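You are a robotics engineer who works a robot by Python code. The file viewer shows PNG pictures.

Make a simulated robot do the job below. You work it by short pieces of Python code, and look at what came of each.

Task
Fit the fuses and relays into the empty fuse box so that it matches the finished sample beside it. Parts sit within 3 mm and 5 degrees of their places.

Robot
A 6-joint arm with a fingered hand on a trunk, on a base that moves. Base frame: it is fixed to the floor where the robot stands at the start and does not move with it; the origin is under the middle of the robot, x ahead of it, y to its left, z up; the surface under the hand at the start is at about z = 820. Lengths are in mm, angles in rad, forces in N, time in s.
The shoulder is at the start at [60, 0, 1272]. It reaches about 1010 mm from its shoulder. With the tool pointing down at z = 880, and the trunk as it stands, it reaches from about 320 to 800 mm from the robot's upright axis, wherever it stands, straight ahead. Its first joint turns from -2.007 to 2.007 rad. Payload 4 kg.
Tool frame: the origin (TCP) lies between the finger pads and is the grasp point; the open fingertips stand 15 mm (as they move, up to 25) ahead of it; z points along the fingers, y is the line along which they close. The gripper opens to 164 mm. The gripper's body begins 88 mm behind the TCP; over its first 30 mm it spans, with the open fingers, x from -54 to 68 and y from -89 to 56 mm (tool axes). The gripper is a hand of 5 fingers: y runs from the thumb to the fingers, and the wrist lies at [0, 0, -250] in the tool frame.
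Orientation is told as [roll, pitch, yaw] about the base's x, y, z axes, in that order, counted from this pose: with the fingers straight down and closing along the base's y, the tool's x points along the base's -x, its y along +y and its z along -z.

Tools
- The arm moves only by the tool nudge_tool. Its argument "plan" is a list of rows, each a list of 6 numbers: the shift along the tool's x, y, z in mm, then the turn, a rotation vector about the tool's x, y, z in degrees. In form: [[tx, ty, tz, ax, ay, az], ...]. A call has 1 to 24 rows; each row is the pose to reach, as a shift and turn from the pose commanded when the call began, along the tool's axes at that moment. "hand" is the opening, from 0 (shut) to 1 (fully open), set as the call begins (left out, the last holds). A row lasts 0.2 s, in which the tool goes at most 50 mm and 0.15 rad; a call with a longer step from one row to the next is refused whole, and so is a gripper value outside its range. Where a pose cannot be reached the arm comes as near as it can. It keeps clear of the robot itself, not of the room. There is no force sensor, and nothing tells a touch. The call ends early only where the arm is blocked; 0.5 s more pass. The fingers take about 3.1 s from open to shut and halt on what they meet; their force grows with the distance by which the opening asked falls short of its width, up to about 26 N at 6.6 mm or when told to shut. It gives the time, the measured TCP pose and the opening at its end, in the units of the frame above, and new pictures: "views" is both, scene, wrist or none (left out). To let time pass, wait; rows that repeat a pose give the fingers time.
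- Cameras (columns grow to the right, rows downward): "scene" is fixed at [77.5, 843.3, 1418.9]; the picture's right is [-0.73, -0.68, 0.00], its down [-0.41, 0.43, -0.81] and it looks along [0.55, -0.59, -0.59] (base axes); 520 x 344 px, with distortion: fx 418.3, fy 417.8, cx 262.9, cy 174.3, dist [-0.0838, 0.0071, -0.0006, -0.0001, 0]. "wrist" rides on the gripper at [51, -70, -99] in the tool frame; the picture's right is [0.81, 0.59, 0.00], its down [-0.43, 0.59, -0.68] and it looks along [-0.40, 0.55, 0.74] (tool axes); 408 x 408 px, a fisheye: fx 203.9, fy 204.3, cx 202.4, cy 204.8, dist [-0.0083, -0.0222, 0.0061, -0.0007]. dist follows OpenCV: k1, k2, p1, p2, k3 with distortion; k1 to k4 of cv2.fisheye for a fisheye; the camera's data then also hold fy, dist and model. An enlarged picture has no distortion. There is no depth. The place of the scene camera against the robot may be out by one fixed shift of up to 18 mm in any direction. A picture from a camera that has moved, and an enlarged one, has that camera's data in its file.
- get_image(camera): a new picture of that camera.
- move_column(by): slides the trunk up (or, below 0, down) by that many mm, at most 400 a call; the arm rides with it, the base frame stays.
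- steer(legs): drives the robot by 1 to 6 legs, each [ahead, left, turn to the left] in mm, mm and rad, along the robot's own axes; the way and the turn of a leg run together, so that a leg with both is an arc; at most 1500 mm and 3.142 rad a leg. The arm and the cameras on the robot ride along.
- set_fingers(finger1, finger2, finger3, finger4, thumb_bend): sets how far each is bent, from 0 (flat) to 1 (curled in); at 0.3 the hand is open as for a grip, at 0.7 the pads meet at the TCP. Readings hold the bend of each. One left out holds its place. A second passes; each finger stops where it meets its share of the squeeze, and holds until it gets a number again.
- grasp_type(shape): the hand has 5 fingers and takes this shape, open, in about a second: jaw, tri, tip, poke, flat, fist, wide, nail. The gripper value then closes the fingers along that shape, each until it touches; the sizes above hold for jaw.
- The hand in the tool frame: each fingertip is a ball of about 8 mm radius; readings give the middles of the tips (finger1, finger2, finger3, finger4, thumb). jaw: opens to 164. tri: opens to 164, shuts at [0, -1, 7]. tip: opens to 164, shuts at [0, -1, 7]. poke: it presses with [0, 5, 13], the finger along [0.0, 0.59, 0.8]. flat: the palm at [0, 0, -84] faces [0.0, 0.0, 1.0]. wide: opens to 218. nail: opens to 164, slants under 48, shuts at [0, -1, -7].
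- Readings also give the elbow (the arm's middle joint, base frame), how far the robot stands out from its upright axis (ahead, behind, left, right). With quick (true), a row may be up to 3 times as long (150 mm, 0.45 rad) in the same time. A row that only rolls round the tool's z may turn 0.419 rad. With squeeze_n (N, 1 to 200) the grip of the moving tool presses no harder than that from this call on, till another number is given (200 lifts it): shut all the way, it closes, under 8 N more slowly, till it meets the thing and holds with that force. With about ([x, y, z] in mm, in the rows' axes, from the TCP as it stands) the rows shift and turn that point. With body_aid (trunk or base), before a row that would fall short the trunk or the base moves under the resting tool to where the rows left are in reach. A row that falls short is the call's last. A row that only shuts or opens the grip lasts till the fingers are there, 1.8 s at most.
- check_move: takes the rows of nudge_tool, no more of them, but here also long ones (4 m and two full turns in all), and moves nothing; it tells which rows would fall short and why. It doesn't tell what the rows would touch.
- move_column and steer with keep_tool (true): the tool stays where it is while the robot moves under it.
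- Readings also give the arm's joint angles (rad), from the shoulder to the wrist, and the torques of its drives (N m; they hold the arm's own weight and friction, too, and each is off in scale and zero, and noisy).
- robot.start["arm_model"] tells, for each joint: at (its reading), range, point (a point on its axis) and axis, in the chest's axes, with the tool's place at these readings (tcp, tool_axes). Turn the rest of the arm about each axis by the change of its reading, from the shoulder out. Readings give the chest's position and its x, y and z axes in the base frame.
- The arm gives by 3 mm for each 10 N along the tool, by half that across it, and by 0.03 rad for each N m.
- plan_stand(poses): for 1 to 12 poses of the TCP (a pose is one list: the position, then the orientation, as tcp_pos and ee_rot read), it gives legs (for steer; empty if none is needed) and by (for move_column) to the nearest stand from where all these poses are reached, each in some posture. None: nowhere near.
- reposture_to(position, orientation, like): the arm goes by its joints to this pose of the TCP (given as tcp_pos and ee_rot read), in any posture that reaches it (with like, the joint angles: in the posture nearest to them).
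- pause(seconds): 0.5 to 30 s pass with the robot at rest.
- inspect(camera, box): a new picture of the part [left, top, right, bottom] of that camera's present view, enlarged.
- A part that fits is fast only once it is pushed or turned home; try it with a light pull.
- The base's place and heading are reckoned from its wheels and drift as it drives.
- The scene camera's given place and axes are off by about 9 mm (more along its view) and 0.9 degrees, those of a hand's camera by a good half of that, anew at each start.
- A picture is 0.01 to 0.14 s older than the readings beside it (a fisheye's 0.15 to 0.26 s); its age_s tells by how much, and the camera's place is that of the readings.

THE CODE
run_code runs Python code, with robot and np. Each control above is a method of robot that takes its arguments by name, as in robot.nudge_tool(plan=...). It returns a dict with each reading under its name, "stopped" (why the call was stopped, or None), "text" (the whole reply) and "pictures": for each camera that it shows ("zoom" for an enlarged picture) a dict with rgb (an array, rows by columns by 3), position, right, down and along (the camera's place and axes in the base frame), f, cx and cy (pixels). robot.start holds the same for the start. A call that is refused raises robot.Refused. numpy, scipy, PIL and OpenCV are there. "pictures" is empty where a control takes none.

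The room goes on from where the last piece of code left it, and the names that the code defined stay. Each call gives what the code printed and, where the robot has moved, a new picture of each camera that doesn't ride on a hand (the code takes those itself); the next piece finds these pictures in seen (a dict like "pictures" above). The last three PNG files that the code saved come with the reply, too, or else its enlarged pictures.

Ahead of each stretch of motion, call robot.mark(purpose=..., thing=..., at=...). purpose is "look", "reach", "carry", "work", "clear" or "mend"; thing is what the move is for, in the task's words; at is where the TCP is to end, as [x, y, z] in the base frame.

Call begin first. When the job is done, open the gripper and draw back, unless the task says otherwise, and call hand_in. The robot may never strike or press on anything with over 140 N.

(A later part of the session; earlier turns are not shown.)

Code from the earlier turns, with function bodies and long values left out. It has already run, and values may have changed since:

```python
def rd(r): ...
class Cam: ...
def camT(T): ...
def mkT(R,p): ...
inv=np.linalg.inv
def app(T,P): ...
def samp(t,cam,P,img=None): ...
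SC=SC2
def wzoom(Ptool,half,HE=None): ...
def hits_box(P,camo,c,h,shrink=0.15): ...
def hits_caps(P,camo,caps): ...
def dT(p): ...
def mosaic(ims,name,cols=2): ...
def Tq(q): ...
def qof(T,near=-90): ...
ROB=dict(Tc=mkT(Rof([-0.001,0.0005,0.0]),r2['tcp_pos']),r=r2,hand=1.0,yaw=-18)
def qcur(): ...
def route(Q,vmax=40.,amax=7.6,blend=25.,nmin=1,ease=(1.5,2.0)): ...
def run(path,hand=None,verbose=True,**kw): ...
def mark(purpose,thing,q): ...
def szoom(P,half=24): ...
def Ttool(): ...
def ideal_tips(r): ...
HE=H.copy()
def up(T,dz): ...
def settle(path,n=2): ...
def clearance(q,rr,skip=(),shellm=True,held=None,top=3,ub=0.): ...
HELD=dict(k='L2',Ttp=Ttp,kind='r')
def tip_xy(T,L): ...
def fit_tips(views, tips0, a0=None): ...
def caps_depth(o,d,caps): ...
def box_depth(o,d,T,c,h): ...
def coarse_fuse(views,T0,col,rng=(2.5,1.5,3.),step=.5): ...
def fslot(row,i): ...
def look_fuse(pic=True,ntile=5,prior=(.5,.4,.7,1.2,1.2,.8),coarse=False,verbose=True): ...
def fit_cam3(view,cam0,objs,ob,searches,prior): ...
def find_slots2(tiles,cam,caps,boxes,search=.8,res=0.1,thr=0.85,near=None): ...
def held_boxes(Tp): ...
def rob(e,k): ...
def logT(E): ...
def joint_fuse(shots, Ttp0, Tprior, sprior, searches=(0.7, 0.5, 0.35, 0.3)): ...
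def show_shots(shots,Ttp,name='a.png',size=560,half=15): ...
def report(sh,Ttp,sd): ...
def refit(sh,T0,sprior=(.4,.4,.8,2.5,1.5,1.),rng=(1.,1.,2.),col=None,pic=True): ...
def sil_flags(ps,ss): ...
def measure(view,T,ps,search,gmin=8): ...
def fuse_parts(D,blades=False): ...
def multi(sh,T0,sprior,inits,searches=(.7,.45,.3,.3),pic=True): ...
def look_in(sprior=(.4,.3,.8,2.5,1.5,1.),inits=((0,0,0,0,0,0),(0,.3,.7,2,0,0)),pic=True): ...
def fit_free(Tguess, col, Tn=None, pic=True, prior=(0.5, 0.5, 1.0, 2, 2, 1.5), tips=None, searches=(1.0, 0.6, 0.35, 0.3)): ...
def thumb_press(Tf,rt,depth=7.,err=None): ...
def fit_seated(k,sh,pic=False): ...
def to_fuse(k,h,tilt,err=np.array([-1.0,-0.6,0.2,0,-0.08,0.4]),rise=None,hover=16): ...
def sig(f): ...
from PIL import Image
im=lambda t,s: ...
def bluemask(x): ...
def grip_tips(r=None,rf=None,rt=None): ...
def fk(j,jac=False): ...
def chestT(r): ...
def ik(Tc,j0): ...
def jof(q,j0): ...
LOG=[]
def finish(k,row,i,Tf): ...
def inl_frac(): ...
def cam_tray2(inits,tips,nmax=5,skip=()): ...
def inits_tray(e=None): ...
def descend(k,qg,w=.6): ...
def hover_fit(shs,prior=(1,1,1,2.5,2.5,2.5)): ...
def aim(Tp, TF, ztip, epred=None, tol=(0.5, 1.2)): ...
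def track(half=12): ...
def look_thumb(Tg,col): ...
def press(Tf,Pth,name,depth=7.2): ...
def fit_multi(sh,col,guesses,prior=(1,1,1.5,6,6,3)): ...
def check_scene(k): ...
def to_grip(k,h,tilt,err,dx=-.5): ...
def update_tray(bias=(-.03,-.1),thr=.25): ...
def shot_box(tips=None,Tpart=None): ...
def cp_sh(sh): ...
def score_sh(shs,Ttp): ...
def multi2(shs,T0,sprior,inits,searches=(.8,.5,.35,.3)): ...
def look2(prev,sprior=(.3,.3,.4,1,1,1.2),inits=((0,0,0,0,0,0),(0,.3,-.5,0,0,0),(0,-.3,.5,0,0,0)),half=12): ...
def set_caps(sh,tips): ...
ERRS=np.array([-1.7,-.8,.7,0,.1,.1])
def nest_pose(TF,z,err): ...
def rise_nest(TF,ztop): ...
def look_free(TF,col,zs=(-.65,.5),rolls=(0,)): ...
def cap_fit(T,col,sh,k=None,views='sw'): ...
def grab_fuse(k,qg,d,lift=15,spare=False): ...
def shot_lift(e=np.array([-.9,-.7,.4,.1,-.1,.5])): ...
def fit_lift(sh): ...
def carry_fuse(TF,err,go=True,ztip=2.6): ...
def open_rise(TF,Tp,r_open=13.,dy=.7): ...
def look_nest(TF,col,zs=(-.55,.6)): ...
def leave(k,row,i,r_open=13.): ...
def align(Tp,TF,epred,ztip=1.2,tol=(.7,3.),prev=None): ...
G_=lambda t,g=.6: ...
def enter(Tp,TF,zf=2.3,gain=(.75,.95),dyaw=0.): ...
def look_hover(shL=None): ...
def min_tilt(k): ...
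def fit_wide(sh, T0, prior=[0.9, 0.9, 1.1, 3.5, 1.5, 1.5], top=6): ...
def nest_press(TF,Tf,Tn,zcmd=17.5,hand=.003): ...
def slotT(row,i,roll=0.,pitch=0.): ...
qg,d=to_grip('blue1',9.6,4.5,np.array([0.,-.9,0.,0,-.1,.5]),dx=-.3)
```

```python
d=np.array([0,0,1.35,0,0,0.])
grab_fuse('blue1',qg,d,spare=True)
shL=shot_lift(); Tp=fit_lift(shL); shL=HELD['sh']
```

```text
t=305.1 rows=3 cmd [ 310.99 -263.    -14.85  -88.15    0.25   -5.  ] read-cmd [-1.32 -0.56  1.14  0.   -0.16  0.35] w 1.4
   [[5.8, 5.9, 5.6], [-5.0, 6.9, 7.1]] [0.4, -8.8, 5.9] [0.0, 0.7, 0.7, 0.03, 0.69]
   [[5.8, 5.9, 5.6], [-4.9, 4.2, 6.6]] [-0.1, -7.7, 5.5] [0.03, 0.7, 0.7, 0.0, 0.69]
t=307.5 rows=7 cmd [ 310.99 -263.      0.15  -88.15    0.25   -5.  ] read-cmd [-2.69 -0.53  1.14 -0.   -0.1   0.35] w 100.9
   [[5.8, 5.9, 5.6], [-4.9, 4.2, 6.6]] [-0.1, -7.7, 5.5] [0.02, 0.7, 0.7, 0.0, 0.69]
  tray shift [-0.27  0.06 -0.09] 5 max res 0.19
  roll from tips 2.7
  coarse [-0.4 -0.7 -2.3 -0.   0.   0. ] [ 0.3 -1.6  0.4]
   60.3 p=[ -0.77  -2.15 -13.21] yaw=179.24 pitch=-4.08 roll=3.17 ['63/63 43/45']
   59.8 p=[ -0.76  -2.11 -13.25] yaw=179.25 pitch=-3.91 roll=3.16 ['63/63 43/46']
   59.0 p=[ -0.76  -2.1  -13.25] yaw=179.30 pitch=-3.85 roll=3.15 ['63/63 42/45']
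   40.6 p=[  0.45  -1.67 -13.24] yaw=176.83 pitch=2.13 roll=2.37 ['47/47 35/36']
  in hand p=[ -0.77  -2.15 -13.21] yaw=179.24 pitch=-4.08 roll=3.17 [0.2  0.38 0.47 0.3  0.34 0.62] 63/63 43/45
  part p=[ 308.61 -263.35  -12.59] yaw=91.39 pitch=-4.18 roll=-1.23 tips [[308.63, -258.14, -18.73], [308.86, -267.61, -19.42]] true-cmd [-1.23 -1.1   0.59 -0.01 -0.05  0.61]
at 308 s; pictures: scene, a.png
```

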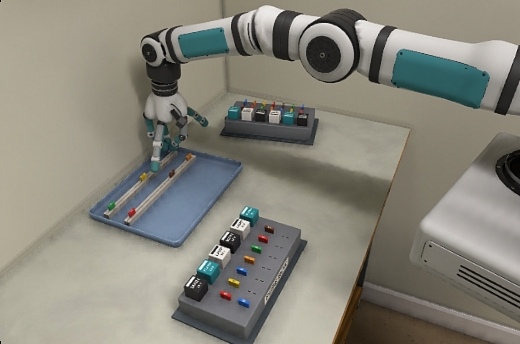

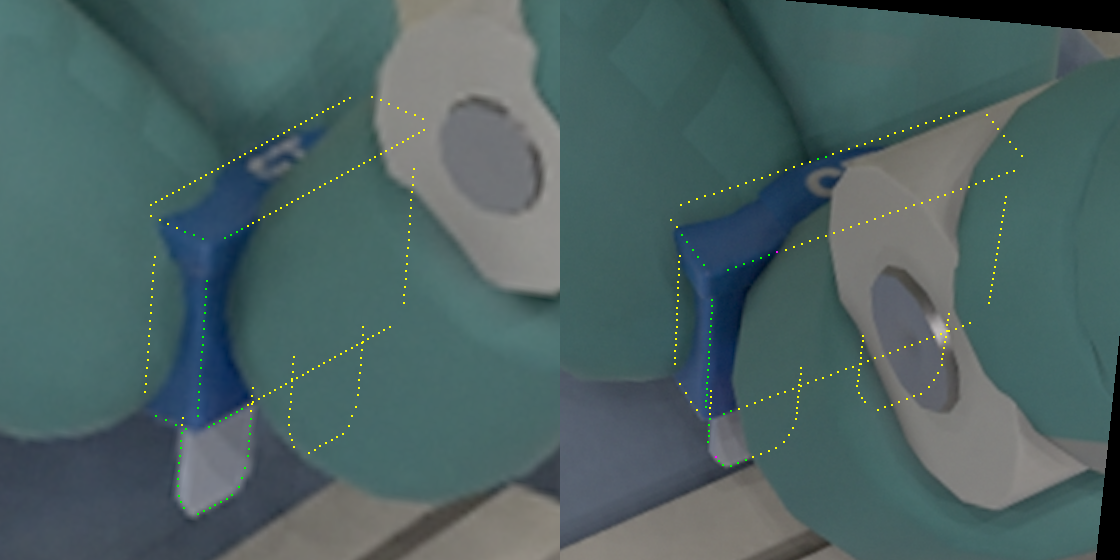

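```python
TF=slotT(1,6,0.5,-4.); ERRH=np.array([-1.7,-1.4,1.,0,0,.2])
carry_fuse(TF,ERRH)
def look_hover():
    sh=shot_box(); Tp=fit_wide(sh,HELD['Ttp'].copy()); LOG.append(('box',qcur(),ROB['err'].copy())); show_shots([HELD['sh']],HELD['Ttp'],half=13,size=600); return Tp
Tp=look_hover()
```

```text
19 [ -79.7  -84.2   21.4 -179.4   -2.7   -0.1] [(4.4, 'L1')] entered [(-0.7, 'box'), (1.3, 'L1'), (8.5, 'brown2')] [(1.1, 'box'), (1.8, 'L1'), (10.8, 'brown2')] every row is in reach
t=312.1 rows=19 cmd [ -79.66  -84.22   21.37 -179.44   -2.67   -0.11] read-cmd [-0.54  0.09 -0.84  0.02 -0.04  0.37] w 100.9
[0.02, 0.7, 0.7, 0.0, 0.68] [[111.2, -36.1, -10.1], [5.8, 5.9, 5.6], [-4.9, 4.2, 6.6], [-112.2, -35.9, -10.6], [-0.1, -7.7, 5.5]] [-0.562, 0.384, 0.0, 2.265, -0.089, 0.508, 1.887]
  slots 8 ['orange2', 'green1', 'red2', 'L1', 'brown2', 'M1'] ['10/10', '61/78', '66/81', '153/154', '67/85', '146/153', 'slot rms 0.56'] scene slots 2 [0.01 0.06] hand [-2.53 -0.55  1.35  0.06  0.05  0.41]
   [np.float64(12.8), np.float64(12.4), np.float64(11.8), np.float64(11.7), np.float64(11.7), np.float64(11.3), np.float64(11.0), np.float64(11.0), np.float64(10.8), np.float64(10.8), np.float64(10.6), np.float64(10.5)]
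   12.3 p=[ -0.96  -2.09 -13.08] yaw=179.58 pitch=-5.16 roll=6.16 ['0/0 29/30']
   11.1 p=[ -0.96  -2.09 -13.09] yaw=179.52 pitch=-5.15 roll=6.10 ['0/0 28/29']
   11.1 p=[ -0.96  -2.09 -13.07] yaw=179.55 pitch=-5.07 roll=6.08 ['0/0 28/28']
   10.5 p=[ -0.96  -2.07 -13.11] yaw=179.59 pitch=-5.06 roll=6.08 ['0/0 27/28']
  in hand p=[ -0.96  -2.09 -13.08] yaw=179.58 pitch=-5.16 roll=6.16 [0.35 0.61 0.72 0.68 0.61 1.34] 0/0 29/30
  part p=[-81.31 -83.27   9.55] yaw=0.42 pitch=-4.83 roll=3.53 tips [[-76.04, -82.83, 3.49], [-85.5, -82.9, 2.69]] true-cmd [-2.53 -0.55  1.34  0.06  0.05  0.42]
at 312 s; pictures: scene, a.png
```

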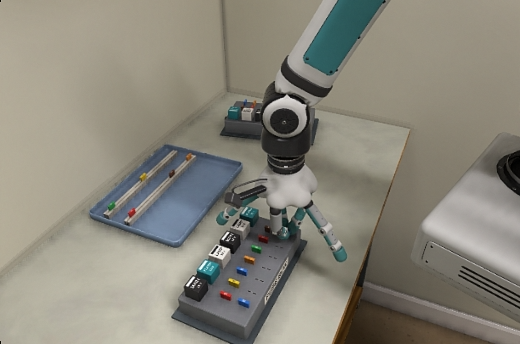

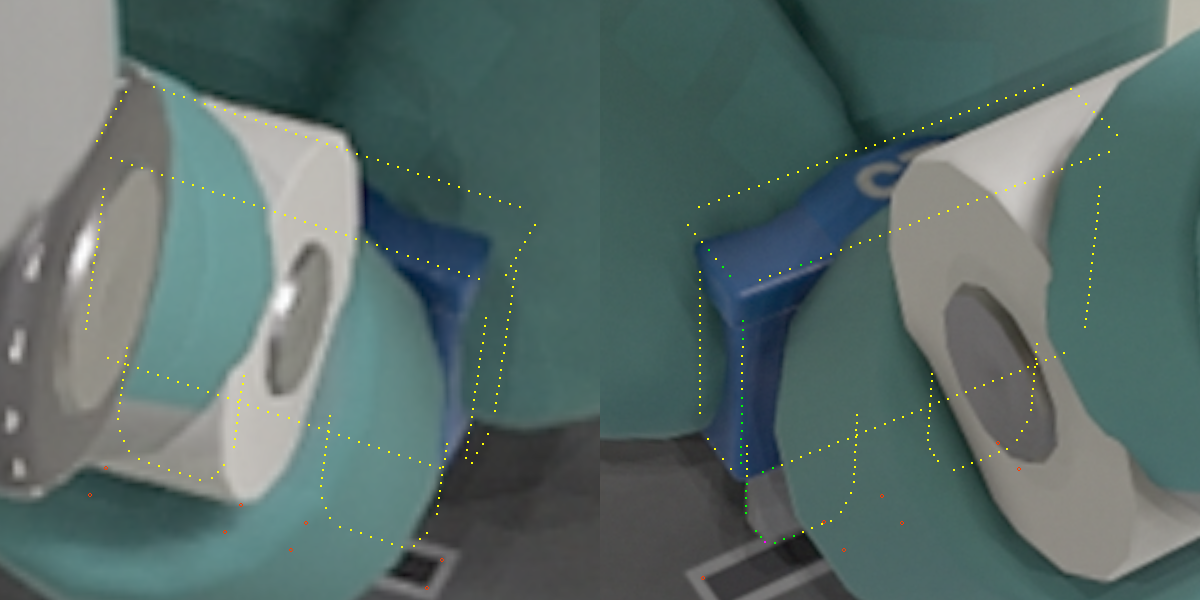

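```python
shB=HELD['sh']; Tw=HELD['Ttp'].copy(); ray=HE[:3,3]-Tw[:3,3]; ray/=np.linalg.norm(ray)
a=shL['vw']['tiles'][0]; b=wzoom([4,0,14],24,HE); mosaic([G_(a),G_(b)],'b.png',2)
T0=Tw.copy(); T0[:3,3]+=ray*1.; inits=[logT(inv(T0)@mkT(np.eye(3),ray*t)@Tw@dT(np.array([0,0,0,ro,0,0.]))) for t in(.6,1.2,1.8,2.4) for ro in(0,-2.5)]
Tp=multi2([shB],T0,[1.2,1.2,1.5,3,2,1.5],inits,searches=(.6,.45,.3)); show_shots([HELD['sh']],HELD['Ttp'],half=13,size=600)
```

```text
12.4 p=[ -1.24  -2.4  -12.34] yaw=-179.45 pitch=-4.36 roll=6.03 ['0/0 30/30']
   10.7 p=[ -0.99  -2.36 -12.96] yaw=178.36 pitch=-5.45 roll=5.65 ['0/0 30/31']
   10.7 p=[ -1.22  -2.38 -12.39] yaw=-179.50 pitch=-4.23 roll=5.94 ['0/0 28/28']
   10.2 p=[ -1.25  -2.55 -12.27] yaw=-179.98 pitch=-5.05 roll=6.06 ['0/0 29/30']
  in hand p=[ -1.24  -2.4  -12.34] yaw=-179.45 pitch=-4.36 roll=6.03 [0.44 0.79 0.96 0.72 0.46 1.35] 0/0 30/30
  part p=[-81.04 -82.92  10.27] yaw=1.36 pitch=-3.99 roll=3.41 tips [[-75.86, -82.41, 4.13], [-85.33, -82.64, 3.47]] true-cmd [-2.52 -0.55  1.34  0.06  0.05  0.42]
at 312 s; pictures: b.png, a.png
```

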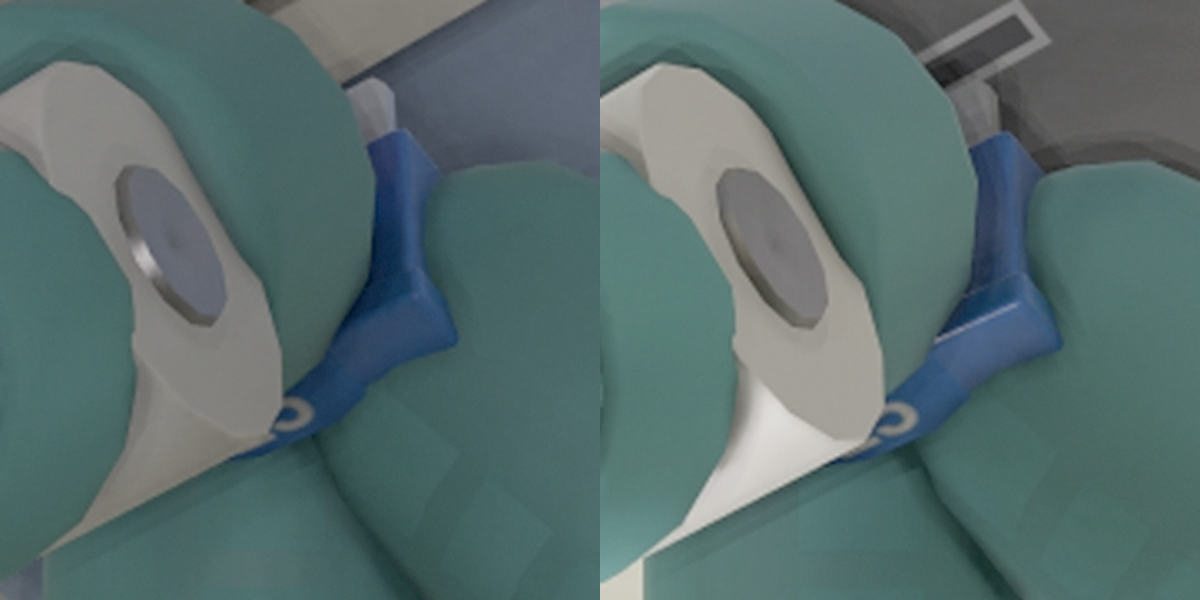

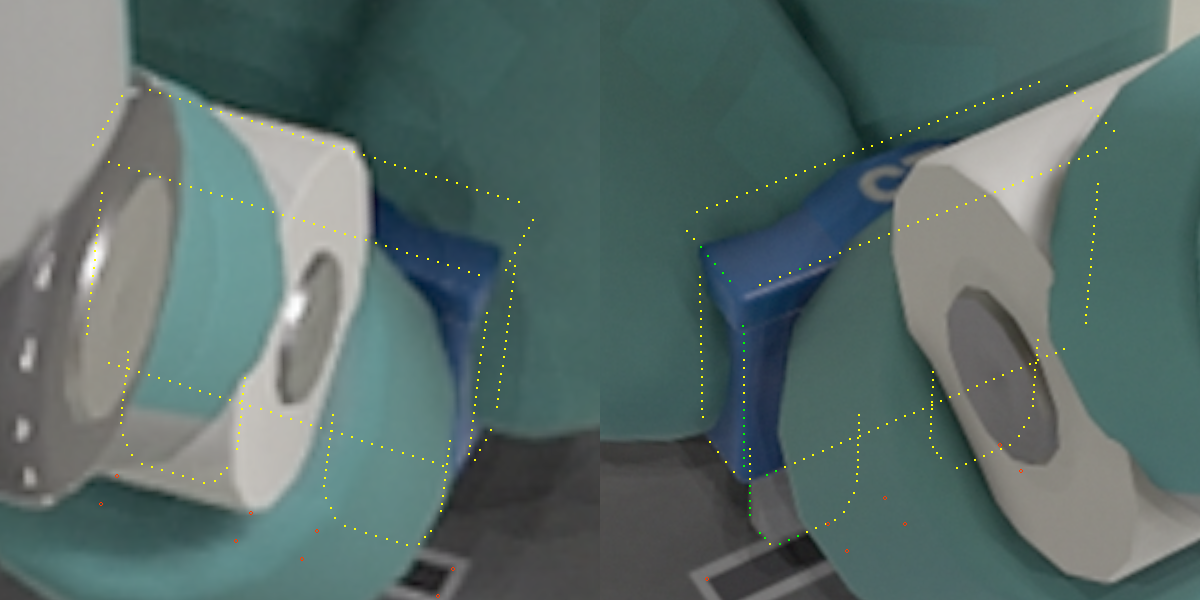

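```python
sh=HELD['sh']; Tp=sh['Tn']@HELD['Ttp']; P=app(Tp,[[-9.5,2.6,12.27],[-9.5,0,12.27],[-8.95,1.9,9],[-8.95,1.9,2],[-7,2.6,12.27]])
for j,c in enumerate(sh['vs']['caps']):
    h=hits_caps(P,SC.o,[c])
    if h.any(): print(j,h,np.round(app(inv(sh['Tn']),np.array(c[:2])),1).tolist(),c[2])
for Tb,c,h in sh['vs']['boxes']:
    x=hits_box(app(inv(Tb),P),app(inv(Tb),SC.o),c,h,-.3)
    if x.any(): print('box',Tb[:3,3],x)
print(sh['tips'])
Tn=sh['Tn']; print(fit_tips([(wzoom([0,0,4],40,HE),camT(HE)),(szoom(app(Tn,[0,0,4]),22),camT(inv(Tn)@SC.T()))],sh['tips']))
```

```text
12 [False False False  True False] [[-0.0, -11.0, 6.1], [-0.0, -20.8, -7.5]] 10.549999999999999
15 [False False  True  True  True] [[7.0, -21.2, -10.9], [-7.0, -21.2, -10.9]] 8.3
[[ 111.19086869  -36.12810328  -10.1       ]
 [   4.32819569    5.95725029    6.7       ]
 [  -4.32819569    5.95725029    6.7       ]
 [-112.03659866  -36.4028976   -10.6       ]
 [   0.           -8.4           6.7       ]]
[[8.8, 8.7, 52.7, [21, 3]], [6.5, 7.7, 48.0, [4, 20]], [8.8, 5.7, 34.7, [31, 28]]]
at 312 s; pictures: 1728_zoom.png, 1729_zoom.png
```

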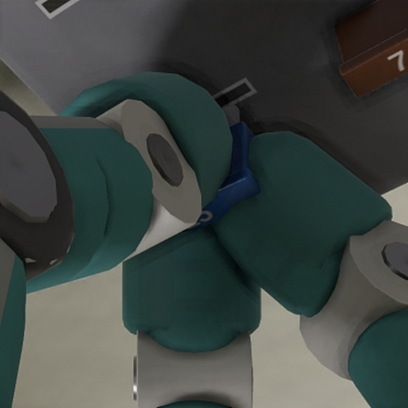

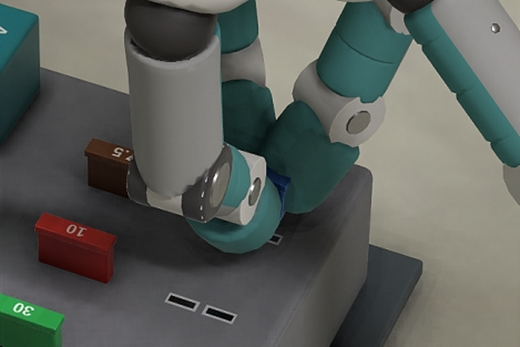

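```python
def thumb_knuckle(Tt,rt=7.2):
    j=np.array([0,-(rt+12.8),6.7-17.6]); return [(app(Tt,j+[2.5,0,0]),app(Tt,j-[2.5,0,0]),8.3)]
T0=HELD['Ttp'].copy(); TL=inv(Tq(np.r_[0,0,0,-180,0,0.]))@dT(np.array([0,0,0,3.2,-4,0.])); TL[:3,3]=[.77,-2.15,13.21]
inits=[logT(inv(TL)@mkT(np.eye(3),ray*t)@TL@dT(np.array([0,0,0,0,0,yw]))) for t in(0,.7,1.4,2.1) for yw in(-2,1)]
T0=mkT(np.eye(3),ray*.7)@TL; inits=[logT(inv(T0)@TL@dT(x)) for x in inits]
Tp=multi2([shL,shB],T0,[1.2,1.2,1.5,3,2,2],inits,searches=(.7,.45,.3)); show_shots(HELD['shs'],HELD['Ttp'],half=13,size=560)
```

```text
68.2 p=[ -1.08  -2.68 -12.53] yaw=178.65 pitch=-4.31 roll=3.11 ['63/64 51/52', '4/4 25/37']
   65.6 p=[ -1.    -2.56 -12.8 ] yaw=178.27 pitch=-4.15 roll=2.96 ['61/62 45/46', '3/3 28/36']
   65.5 p=[ -1.03  -2.59 -12.72] yaw=178.47 pitch=-4.24 roll=3.04 ['62/62 50/50', '3/3 27/37']
   65.2 p=[ -0.98  -2.56 -12.81] yaw=178.21 pitch=-4.30 roll=3.02 ['61/62 45/46', '3/3 27/34']
  in hand p=[ -1.08  -2.68 -12.53] yaw=178.65 pitch=-4.31 roll=3.11 [0.26 0.5  0.61 0.32 0.28 0.51] 4/4 25/37
  part p=[-81.21 -82.66  10.06] yaw=-0.54 pitch=-4.03 roll=0.48 tips [[-76.01, -82.66, 3.91], [-85.49, -82.57, 3.24]] true-cmd [-2.53 -0.56  1.34  0.06  0.05  0.42]
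at 312 s; pictures: a.png
```

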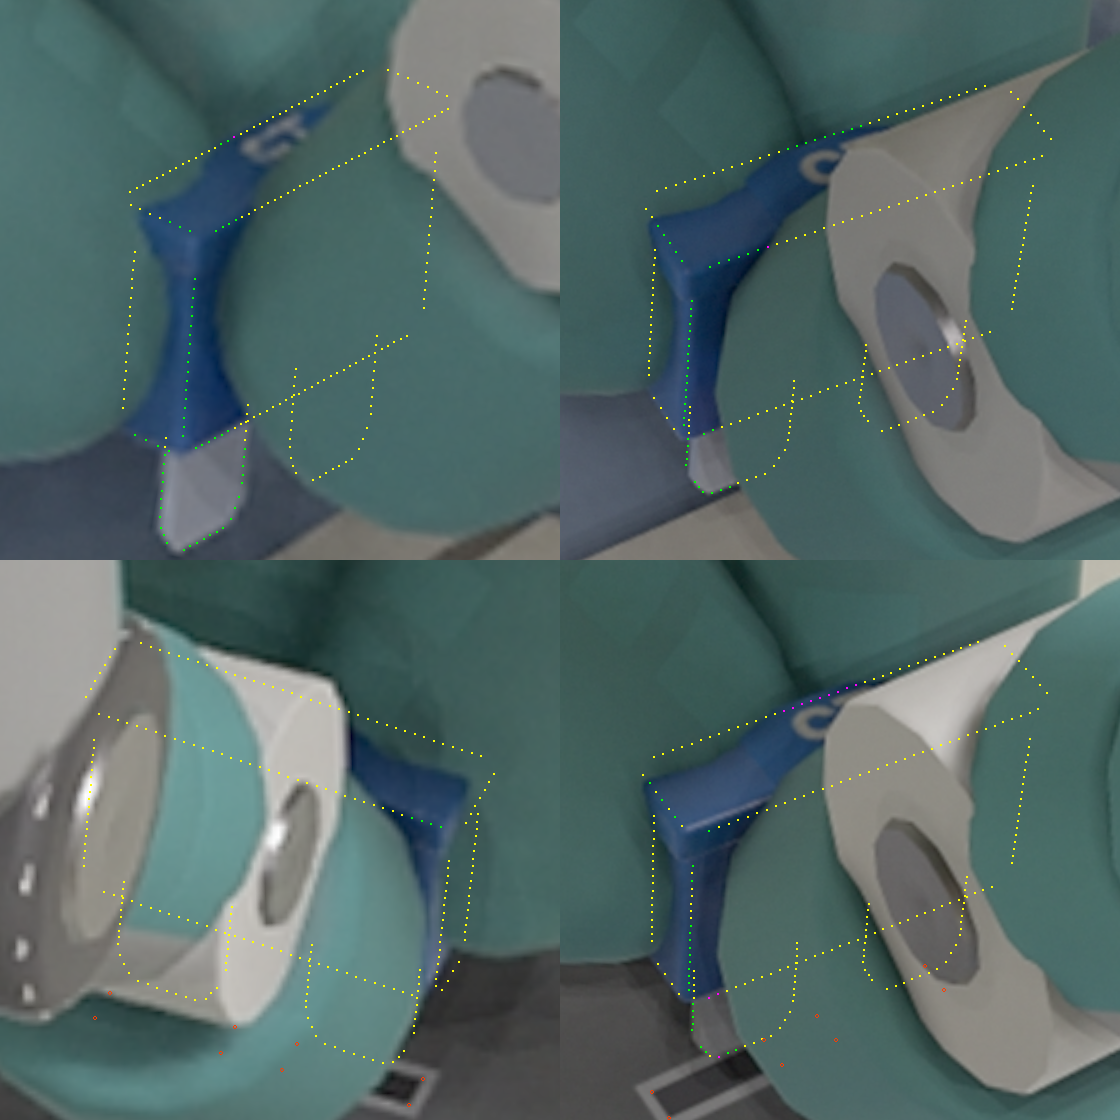

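```python
T0=mkT(np.eye(3),-ray*.5)@HELD['Ttp']; HELD['Ttp']=T0; Tp=HELD['sh']['Tn']@T0; shL=HELD['shs'][0]
qn=aim(Tp,TF,1.6,[-1.7,-.9,1.2],tol=(1.,3.)); print(np.round(qn-qcur(),2))
run(settle(route([qcur(),qn],vmax=5,ease=(1,1),nmin=2),4)); ROB['err'][:3]=[-1.7,-.9,1.2]
sh=shot_box(); inits=[logT(inv(T0)@mkT(np.eye(3),ray*t)@T0@dT(np.array([0,0,0,0,0,yw]))) for t in(-.7,0,.7,1.4) for yw in(0,2)]
Tp=multi2([shL,sh],T0,[1.,1.,1.3,2,2,2],inits,searches=(.7,.45,.3)); show_shots([HELD['sh']],HELD['Ttp'],half=13,size=600); LOG.append(('box',qcur(),ROB['err'].copy()))
```

```text
[-0.03 -0.78 -1.46  0.    0.    0.  ]
t=313.4 rows=6 cmd [ -79.69  -85.     19.91 -179.44   -2.67   -0.11] read-cmd [-1.21 -2.27 -0.08  0.02 -0.04  0.37] w 100.9
  slots 8 ['orange2', 'green1', 'red2', 'L1', 'brown2', 'M1'] ['30/31', '58/78', '68/83', '153/154', '66/86', '113/113', 'slot rms 0.61'] scene slots 2 [0.03 0.06] hand [-1.26 -1.23  0.95  0.06  0.05  0.31]
   67.6 p=[ -0.93  -2.44 -12.87] yaw=178.29 pitch=-4.25 roll=2.68 ['60/61 49/49', '1/1 35/39']
   67.5 p=[ -0.9   -2.39 -12.94] yaw=178.32 pitch=-4.26 roll=2.73 ['62/63 48/49', '1/1 34/39']
   67.3 p=[ -0.92  -2.41 -12.9 ] yaw=178.34 pitch=-4.26 roll=2.71 ['62/63 47/48', '1/1 34/38']
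   66.9 p=[ -0.98  -2.55 -12.73] yaw=178.12 pitch=-4.26 roll=2.66 ['62/63 45/46', '1/1 32/35']
  in hand p=[ -0.93  -2.44 -12.87] yaw=178.29 pitch=-4.25 roll=2.68 [0.24 0.48 0.58 0.31 0.28 0.52] 1/1 35/39
  part p=[-80.09 -84.36   7.89] yaw=-0.89 pitch=-4.10 roll=0.06 tips [[-74.89, -84.44, 1.75], [-84.36, -84.29, 1.07]] true-cmd [-1.26 -1.23  0.95  0.07  0.05  0.3 ]
at 313 s; pictures: scene, a.png
```

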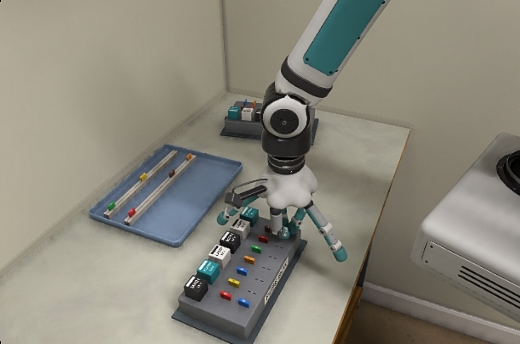

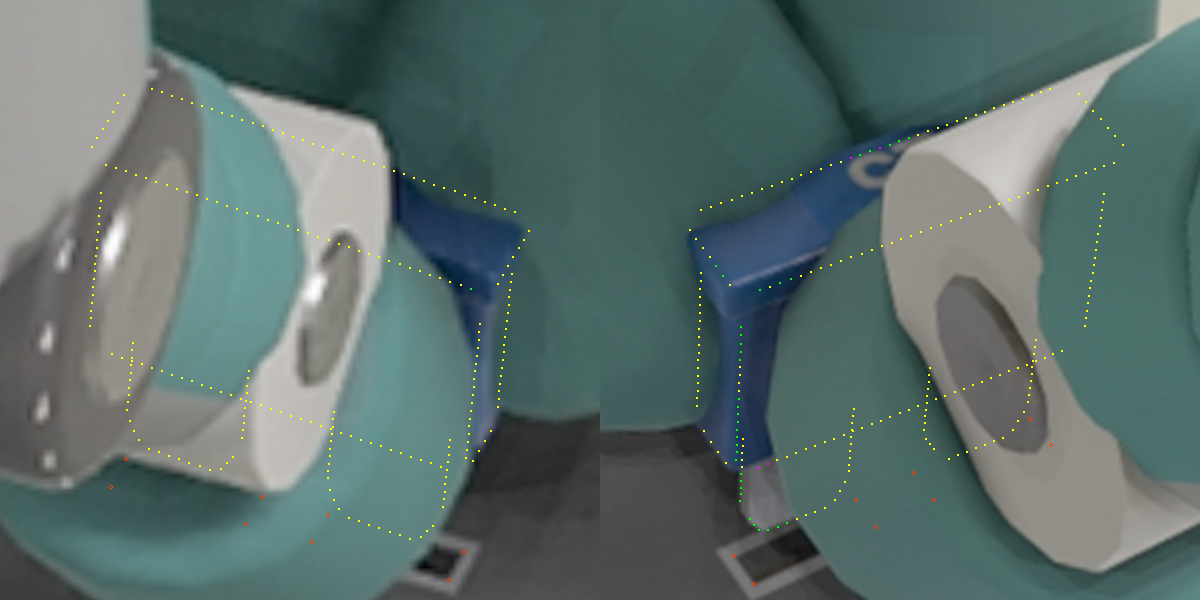

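```python
from PIL import ImageDraw
def rect(view,c,half=9,size=720,g=.55,marks=()):
    cam=view['cam']; z=c-cam.o; D=np.linalg.norm(z); z=z/D; x=np.cross(z,[0,0,1.]); x/=np.linalg.norm(x); y=np.cross(z,x); vc=Cam(np.c_[x,y,z],cam.o); f=size/2/half*D; vt=dict(f=f,cx=size/2,cy=size/2)
    uu,vv=np.meshgrid(np.arange(size),np.arange(size)); P=cam.o+((uu-size/2)/f)[...,None]*x*D+((vv-size/2)/f)[...,None]*y*D+z*D; out=np.zeros((size,size,3),np.float32)
    for t in sorted(view['tiles'],key=lambda t:t['f']):
        s=samp(t,cam,P); ok=np.isfinite(s).all(2); out[ok]=s[ok]
    im=Image.fromarray((255*np.clip(out/200,0,1)**g).astype(np.uint8)); d=ImageDraw.Draw(im)
    for k in range(0,size,50): d.line([k,0,k,8],fill='white'); d.line([0,k,8,k],fill='white'); d.text((k+2,9),str(k),fill='yellow'); d.text((10,k),str(k),fill='yellow')
    for n,Pq in marks:
        a,b=vc.px(vt,Pq); d.ellipse([a-2,b-2,a+2,b+2],outline='red'); d.text((a+4,b-12),n,fill='red')
    return im,vc,vt
CORN=lambda s:dict(A=(s*9.42,2.55,12.2),B=(s*9.42,2.55,10.7),C=(s*8.85,1.8,0.1),E=(s*7.35,.3,0),F=(s*7.35,.3,-4.9),G=(s*6.55,.3,-6.5),H=(s*8.85,-1.8,.1))
def corners_pic(sh,Ttp):
    Tp=sh['Tn']@Ttp; out={}; ims=[]
    for key,s in(('vs',-1),('vw',1)):
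        v=dict(sh[key]); c=app(Tp,[s*8.5,1,3.5])
        v['tiles']=[szoom(c,9)] if s<0 else [wzoom(app(inv(sh['Tn']),c),26,HE)]
        im_,vc,vt=rect(v,c,marks=[(n,app(Tp,p)) for n,p in CORN(s).items()]); out[key]=(vc,vt); ims.append(im_.crop((0,0,560,720)))
        print(key,{n:np.round(vc.px(vt,app(Tp,p))).astype(int).tolist() for n,p in CORN(s).items()})
    mosaic(ims,'a.png'); return out
RC=corners_pic(HELD['sh'],HELD['Ttp'])
```

```text
vs {'A': [395, 167], 'B': [391, 210], 'C': [352, 479], 'E': [318, 425], 'F': [306, 560], 'G': [272, 594], 'H': [405, 386]}
vw {'A': [377, 171], 'B': [372, 214], 'C': [352, 475], 'E': [380, 420], 'F': [368, 543], 'G': [391, 573], 'H': [293, 377]}
at 313 s; pictures: a.png
```

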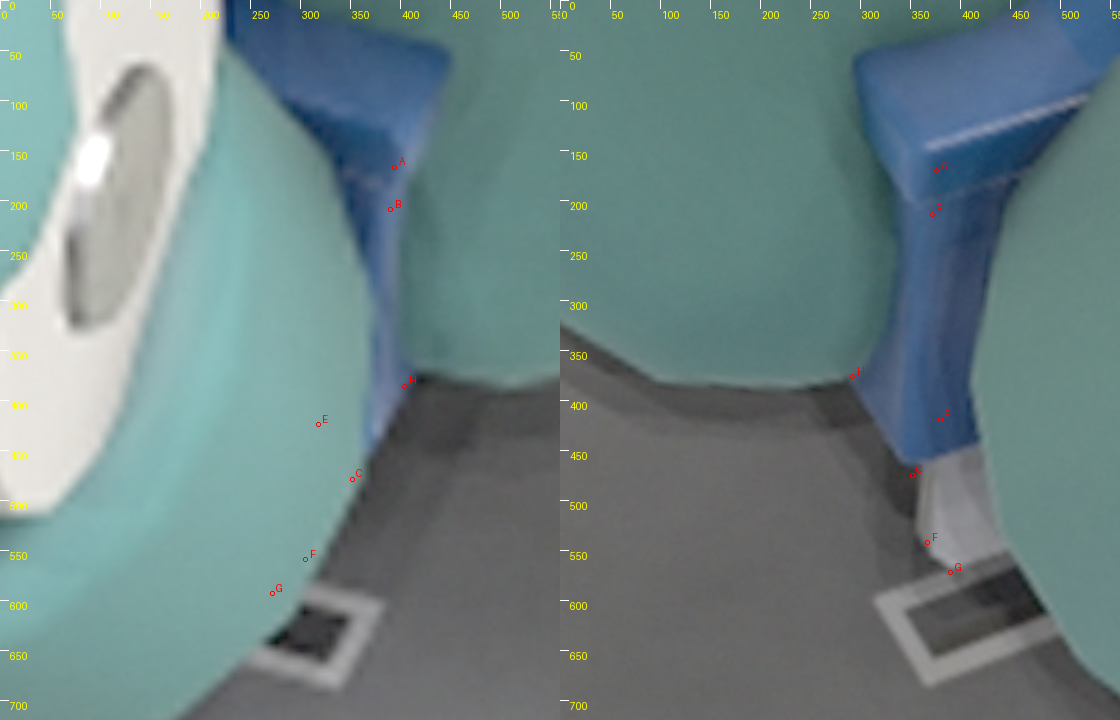

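```python
HELD['Ttp']=inv(HELD['sh']['Tn'])@up(Tp@mkT(np.eye(3),[0,0,-6.5])@dT(np.array([0,0,0,1.5,0,0.]))@mkT(np.eye(3),[0,0,6.5]),.25); Tp=HELD['sh']['Tn']@HELD['Ttp']
print(clearance(qof(up(HELD['sh']['Tn'],-5.4),-180),8,ub=.03))
Tp=enter(Tp,TF,zf=2.4,gain=(.6,1.))
```

```text
[(-1.7, 'box'), (3.4, 'L1'), (8.5, 'brown2')]
   [-0.22  0.37] -8.94
t=315.3 rows=9 cmd [ -79.91  -84.58   10.97 -179.44   -2.67   -0.11] read-cmd [-1.07 -1.3   3.56  0.02 -0.04  0.19] w 100.9
[[111.2, -36.1, -10.1], [5.8, 5.9, 5.6], [-4.9, 4.2, 6.6], [-112.2, -35.9, -10.6], [0.2, -7.2, 4.8]] [2.67, -16.3, -0.45, -4.81, 0.05, 0.02, -0.13]
  slots 7 ['orange2', 'green1', 'red2', 'L1', 'brown2', 'M1'] ['31/31', '58/78', '69/83', '143/153', '62/86', '145/154', 'slot rms 0.16'] scene slots 2 [0.03 0.05] hand [-1.12 -1.53  4.67  0.08  0.07  0.23]
   6.7 p=[ -0.85  -2.12 -12.09] yaw=178.65 pitch=-3.54 roll=5.12 ['4/4 26/27']
   1.8 p=[ -0.96  -2.28 -12.56] yaw=179.02 pitch=-3.11 roll=4.54 ['0/3 22/24']
  in hand p=[ -0.85  -2.12 -12.09] yaw=178.65 pitch=-3.54 roll=5.12 [0.14 0.24 0.31 1.18 0.52 0.6 ] 4/4 26/27
  part p=[-80.23 -84.52   3.46] yaw=-0.55 pitch=-3.44 roll=2.51 tips [[-75.1, -84.28, -2.73], [-84.58, -84.19, -3.3]] true-cmd [-1.12 -1.52  4.67  0.08  0.07  0.24]
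at 315 s; pictures: scene, a.png
```

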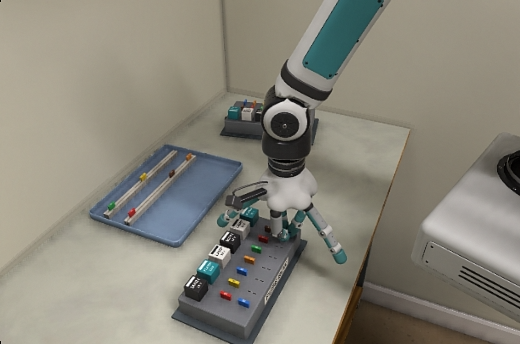

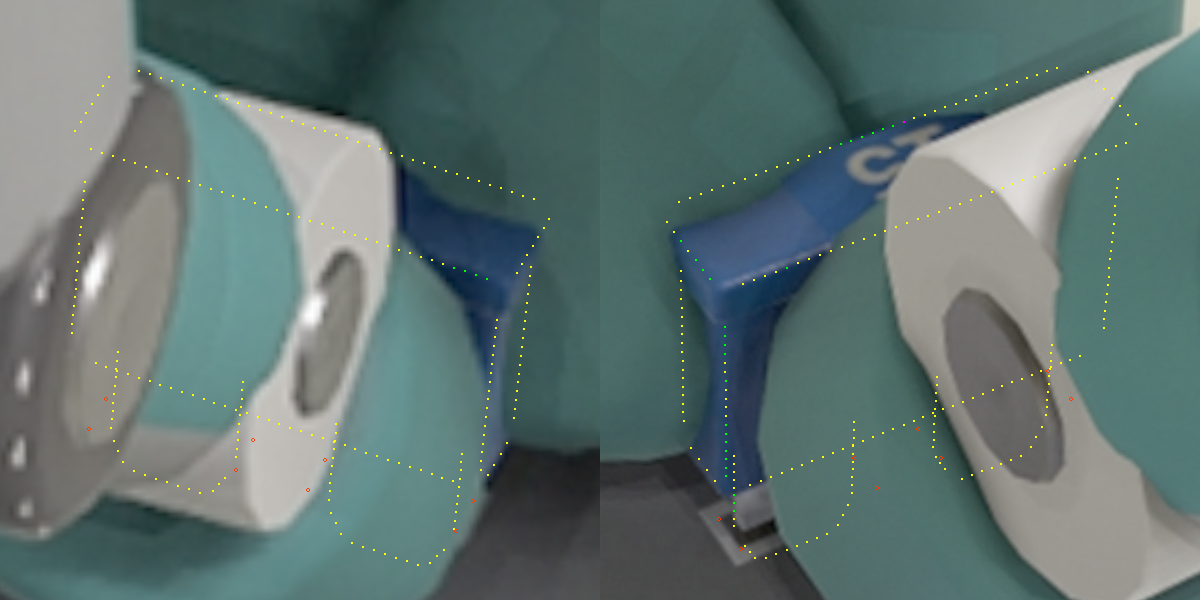

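```python
def open_rise_f(TF,Tp,bf=.675,bt=.66,dy=0.,pitch=-2.5):
    q0=qcur(); ld=ROB['err'][2]-ROB['e0']; e=ROB['err'].copy(); e[2]=.8; e[:2]=.5*(e[:2]+np.array([-1.7,-1.3]))
    qn=np.r_[0,0,0,q0[3],0,pitch]; qn[:3]=np.r_[TF[:2,3],Tp[2,3]+12.27+6.7+2.2]-Tq(qn)[:3,:3]@np.array([0,-1.6,7]); qn-=e; qn[3]=q0[3]
    mark('clear',HELD['name'],qn+e); run([q0+[0,0,ld*.6,0,0,0],q0+[0,0,ld+.3,0,0,0]])
    r=robot.set_fingers(finger2=bf,finger3=bf,thumb_bend=bt); ROB['r']=rd(r); ft=np.array(r['fingertips']); print('  ',r['fingertips'],r['bend'])
    if ft[4,1]>-8.2 or ft[1:3,1].min()<8.3: print('  NOT OPEN'); return False
    q1=qcur(); P=[q1+[0,dy*.6,1.5,0,0,0],q1+[0,dy,5,0,0,0],q1+[0,dy,9.5,0,0,0]]; P+=[P[-1]+(qn-P[-1])*s for s in(.55,.9,1)]
    r=run(settle(np.array(P),2)); print('  ',r['fingertips'],r['bend']); ROB['err']=e; return True
def look_free(TF,col,zs=(2.6,3.4)):
    tips=ideal_tips(ROB['r']); tips[[1,2,4],2]=7.; sh=shot_box(tips,up(TF,zs[0])); ROB['err']=qof(sh['Tn'],ROB['yaw'])-qcur(); set_caps(sh,tips)
    return fit_multi(sh,col,[up(TF,z)@dT(np.array([0,0,0,ro,pi,0.])) for z in zs for ro in(-2.5,2.5) for pi in(-3,0)],prior=(.2,.2,.8,3,3,.7)),sh
if open_rise_f(fslot(1,6),Tp,bf=.672):
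    Tf,shF=look_free(fslot(1,6),'blue',zs=(3.,3.7))
```

```text
t=315.9 rows=2 cmd [ -79.91  -84.58   14.99 -179.44   -2.67   -0.11] read-cmd [-1.22 -1.14 -0.16  0.08 -0.04  0.36] w 100.9
   [[111.2, -36.1, -10.1], [7.9, 10.2, 7.3], [-9.0, 12.2, 6.8], [-112.2, -35.9, -10.6], [0.7, -14.1, 5.8]] [0.02, 0.67, 0.67, 0.0, 0.66]
t=319.0 rows=8 cmd [ -78.88  -84.19   30.83 -179.44   -0.07   -2.74] read-cmd [-1.5  -1.46  0.11 -0.05 -0.26 -0.07] w 99.3
   [[111.2, -36.1, -10.1], [7.9, 10.2, 7.3], [-9.0, 12.2, 6.8], [-112.2, -35.9, -10.6], [0.8, -15.5, 7.3]] [0.02, 0.67, 0.67, 0.0, 0.66]
  slots 7 ['orange2', 'green1', 'red2', 'L1', 'brown2', 'M1'] ['25/25', '43/65', '58/73', '147/152', '53/74', '101/103', 'slot rms 0.68'] scene slots 2 [0.02 0.05] hand [-1.25 -1.46  1.37  0.01 -0.22  0.1 ]
   87 p=[-79.22 -83.56   4.14] yaw=1.24 pitch=-7.52 roll=-1.17 [46, 43] [45, 42]
   87 p=[-79.22 -83.56   4.15] yaw=1.23 pitch=-7.50 roll=-1.18 [46, 42] [45, 42]
   87 p=[-79.22 -83.55   4.16] yaw=1.21 pitch=-7.48 roll=-1.18 [46, 42] [45, 42]
   85 p=[-79.23 -83.55   4.16] yaw=1.16 pitch=-7.45 roll=-1.15 [45, 41] [44, 41]
at 319 s; pictures: scene, a.png
```

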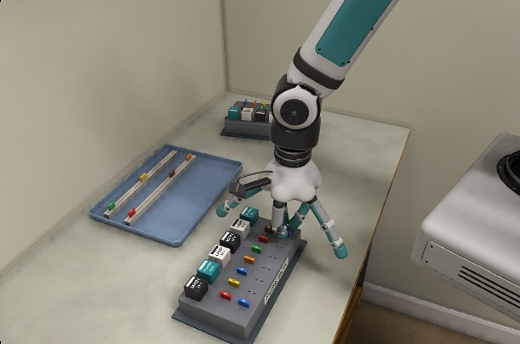

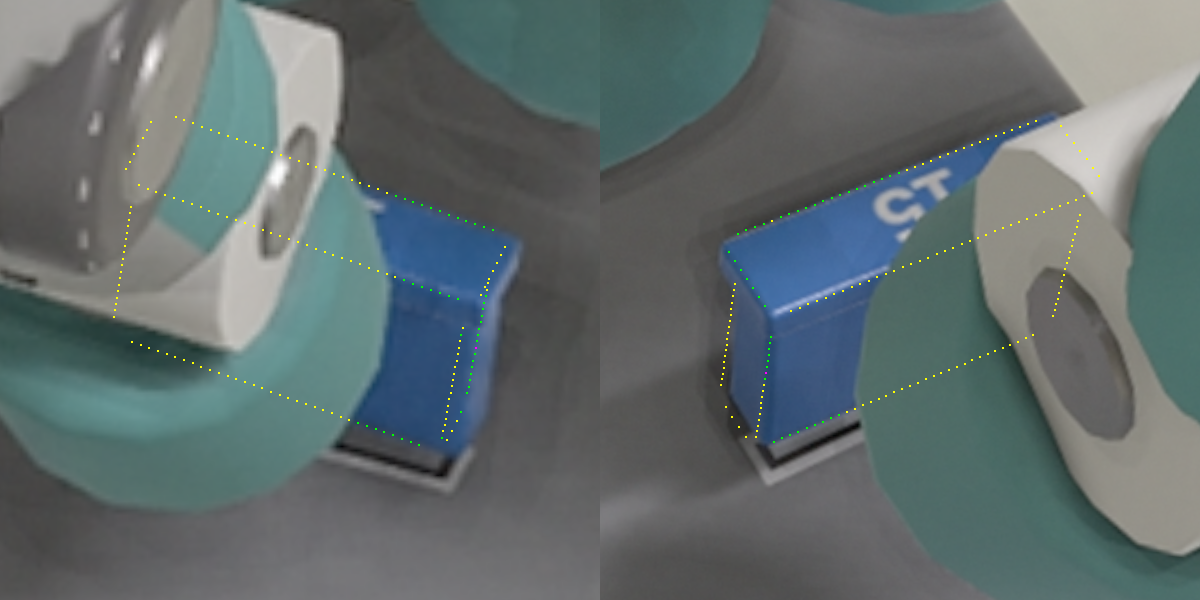

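```python
def nest_press_f(TF,Tf,Tn,zcmd=17.5,hand=.003):
    top=.5*(app(Tf,[0,0,12.27])[:2]+TF[:2,3]); top[0]=TF[0,3]; c=(top-app(Tn,[0,-1.6,7])[:2])*.8
    mark('work',HELD['name'],np.r_[(qcur()+ROB['err'])[:2]+c,24.5])
    q0=qcur(); dz=zcmd-q0[2]; path=np.array([q0]+[q0+[c[0],c[1],dz*s,0,0,0] for s in(.12,.36,.64,.88,1)])
    r=run(settle(path,1),hand=hand); print('  ',np.round(c,2),r['fingertips'],r['bend'],r['joint torques'])
    ROB['err'][2]=(qof(Ttool(),ROB['yaw'])-qcur())[2]
Tf=up(fslot(1,6),3.4)@dT(np.array([0,0,0,0,-4,0.]))
nest_press_f(fslot(1,6),Tf,shF['Tn'])
Tf,shF=look_nest(fslot(1,6),'blue'); print(clearance(qof(shF['Tn'],-180),8,ub=max(ROB['r']['bend'][0],.02)))
```

```text
t=320.9 rows=7 cmd [ -79.02  -84.12   17.5  -179.44   -0.07   -2.74] read-cmd [-0.38 -0.79  5.33  0.12 -0.08 -0.19] w 0.1
   [-0.14  0.07] [[106.6, -34.1, -6.4], [6.3, 5.4, 9.1], [-5.3, 6.1, 9.9], [-107.2, -34.3, -5.8], [-0.4, -4.2, 4.7]] [0.11, 0.68, 0.68, 0.12, 0.7] [2.49, -12.91, -0.63, -3.03, 0.15, 0.23, -0.11]
  slots 7 ['orange2', 'green1', 'red2', 'L1', 'brown2', 'M1'] ['25/25', '43/65', '60/74', '139/154', '61/74', '101/103', 'slot rms 0.29'] scene slots 2 [0.02 0.04] hand [-0.66 -1.5   6.18 -0.   -0.06 -0.27]
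  hand z 23.68
   72 p=[-80.02 -83.94  -0.35] yaw=0.43 pitch=-1.24 roll=-11.27 [53, 21] [51, 21]
   72 p=[-80.02 -83.93  -0.35] yaw=0.40 pitch=-1.21 roll=-11.18 [54, 20] [52, 20]
[(5.8, 'box'), (6.0, 'L1'), (7.7, 'brown2')]
at 321 s; pictures: scene, a.png
```

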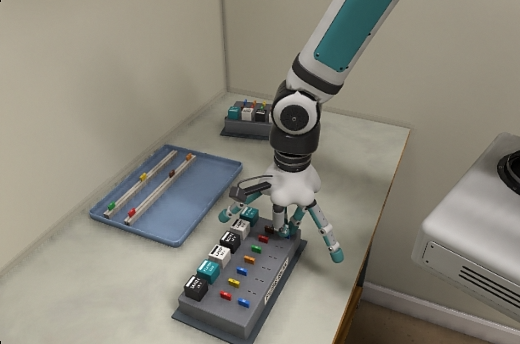

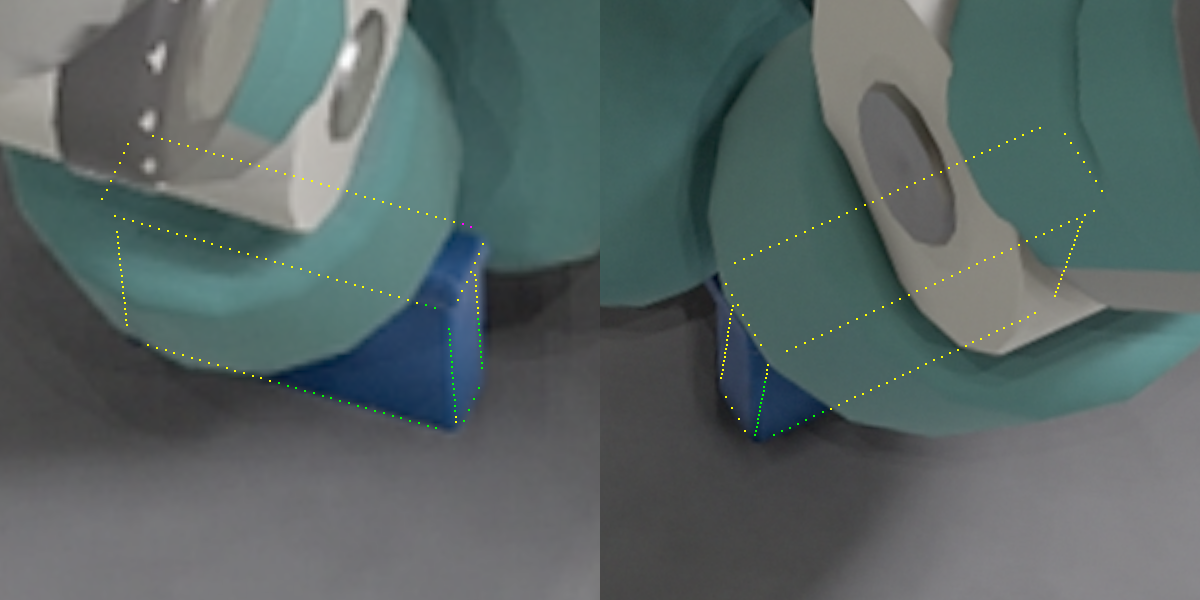

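```python
if leave('blue1',1,6):
    ROB['err']=ERRS.copy(); update_tray(); qg,d=to_grip('orange1',9.5,0.,np.array([-.7,-1.,.2,0,-.1,.45]),dx=-.3)
    for ub in(.1,.2): print(clearance(qg,8,ub=ub,skip=('orange1','rail1')))
```

```text
t=322.3 rows=6 cmd [ -79.02  -84.12   52.   -179.44   -0.07   -2.74] read-cmd [-1.27 -0.92  0.53  0.01 -0.14  0.04] w 10.4
  slots 8 ['orange2', 'green1', 'red2', 'L1', 'blue2', 'brown2'] ['25/25', '47/65', '51/73', '153/154', '44/66', '35/74', 'slot rms 0.74'] scene slots 2 [0.02 0.04] hand [-1.56 -1.48  0.68 -0.01 -0.11 -0.19]
   blue top [-80.1  -84.19  11.31] p=[-79.94 -84.3   -0.96] yaw=0.27 pitch=-0.73 roll=-0.50 [112, 56] [111, 47] [0.05 0.1  0.07]
   red2 top [-48.01 -56.01  11.6 ] p=[-48.03 -56.03  -0.67] yaw=-0.07 pitch=0.06 roll=-0.10 [136] [136] [0.13 0.26 0.28]
   brown2 top [-47.78 -84.02  11.69] p=[-47.87 -83.91  -0.58] yaw=-0.05 pitch=0.41 roll=0.54 [113] [110] [0.13 0.27 0.28]
  SEATED
  tray shift [0.02 0.02 0.01] 5 max res 0.27
   orange1 in place [0.03 0.18 0.  ] [91] [88]
19 [(10.2, 'orange1'), (12.1, 'orange1')] [(0.5, 'rail1'), (3.2, 'orange1'), (11.7, 'table')] every row is in reach
t=326.2 rows=19 cmd [ 256.72 -264.47  -14.13  -88.25    0.1    -0.45] read-cmd [-1.36 -1.86  0.52  0.03 -0.27  0.15] w 18.7
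   [[113.7, -36.6, -10.5], [10.2, 13.5, 7.1], [-10.0, 13.2, 6.3], [-112.8, -35.2, -10.6], [0.1, -16.6, 5.9]] [-0.182, 1.201, 0.0, 0.846, -0.002, 1.086, -0.162]
   ['brown1', 'orange1'] ['80/89', '70/71', '109/109', '93/94'] 0.97 1 true-cmd [ 0.13 -1.61  0.05  0.12 -0.18 -0.02]
   orange1 in place [0.03 0.12 0.  ] [76] [74]
  off the planned grip [ 0.83 -0.61 -0.15  0.12 -0.08 -0.47]
[(11.5, 'table'), (17.9, 'rimC'), (24.5, 'rail2')]
[(11.5, 'table'), (17.9, 'rimC'), (21.3, 'brown1')]
at 326 s; pictures: scene, a.png
```

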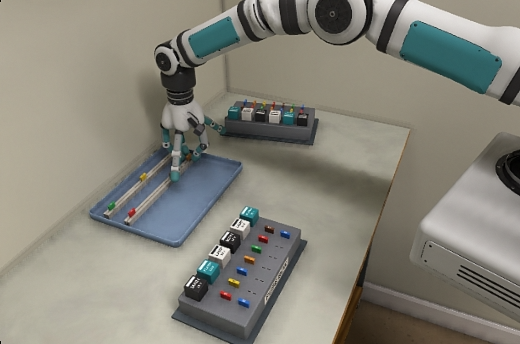

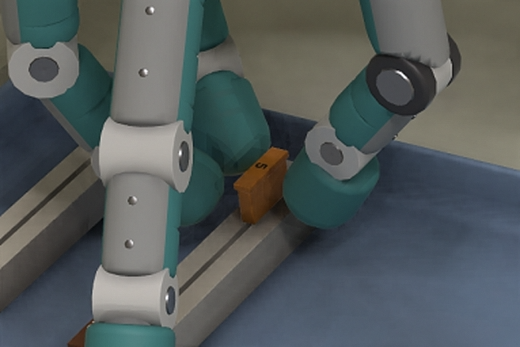

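```python
d=np.array([.75,0,0,0,0,0.])
grab_fuse('orange1',qg,d,spare=True)
shL=shot_lift(); Tp=fit_lift(shL); shL=HELD['sh']
```

```text
t=328.2 rows=3 cmd [ 256.12 -264.47  -14.13  -88.25    0.1    -0.45] read-cmd [ 0.38 -1.91  0.22  0.03 -0.27  0.15] w 4.7
   [[4.5, 6.6, 6.3], [-6.6, 6.6, 6.4]] [0.0, -6.7, 5.1] [0.21, 0.7, 0.7, 0.16, 0.69]
   [[4.5, 6.6, 6.3], [-6.6, 6.6, 6.4]] [0.0, -6.7, 5.1] [0.04, 0.7, 0.7, 0.09, 0.69]
t=330.6 rows=7 cmd [ 256.12 -264.47    0.87  -88.25    0.1    -0.45] read-cmd [ 0.3  -0.2   1.22  0.03 -0.27  0.15] w 101.2
   [[4.5, 6.6, 6.3], [-6.6, 6.6, 6.4]] [0.0, -6.7, 5.1] [0.01, 0.7, 0.7, 0.1, 0.69]
  tray shift [-0.12 -0.09  0.  ] 3 max res 0.11
  roll from tips 5.4
  coarse [ 0.7 -0.7 -0.3  0.  -0.  -0. ] [ 2.7 -1.9 -1.2]
   68.0 p=[ -0.88  -1.13 -12.5 ] yaw=-179.49 pitch=-0.48 roll=4.72 ['71/71 50/51']
   67.3 p=[ -0.88  -1.13 -12.51] yaw=-179.48 pitch=-0.48 roll=4.72 ['70/70 50/51']
   57.6 p=[ -0.7   -1.25 -12.98] yaw=177.16 pitch=-0.69 roll=4.26 ['66/68 41/44']
   45.0 p=[  0.31  -0.82 -12.74] yaw=177.51 pitch=3.27 roll=3.92 ['56/57 40/46']
  in hand p=[ -0.88  -1.13 -12.5 ] yaw=-179.49 pitch=-0.48 roll=4.72 [0.17 0.37 0.43 0.28 0.28 0.46] 71/71 50/51
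  part p=[ 254.6  -264.37  -10.55] yaw=92.32 pitch=-0.36 roll=4.69 tips [[253.87, -259.6, -17.0], [254.26, -269.09, -17.06]] true-cmd [-0.37 -0.71  1.08  0.05 -0.22  0.42]
at 331 s; pictures: scene, a.png
```

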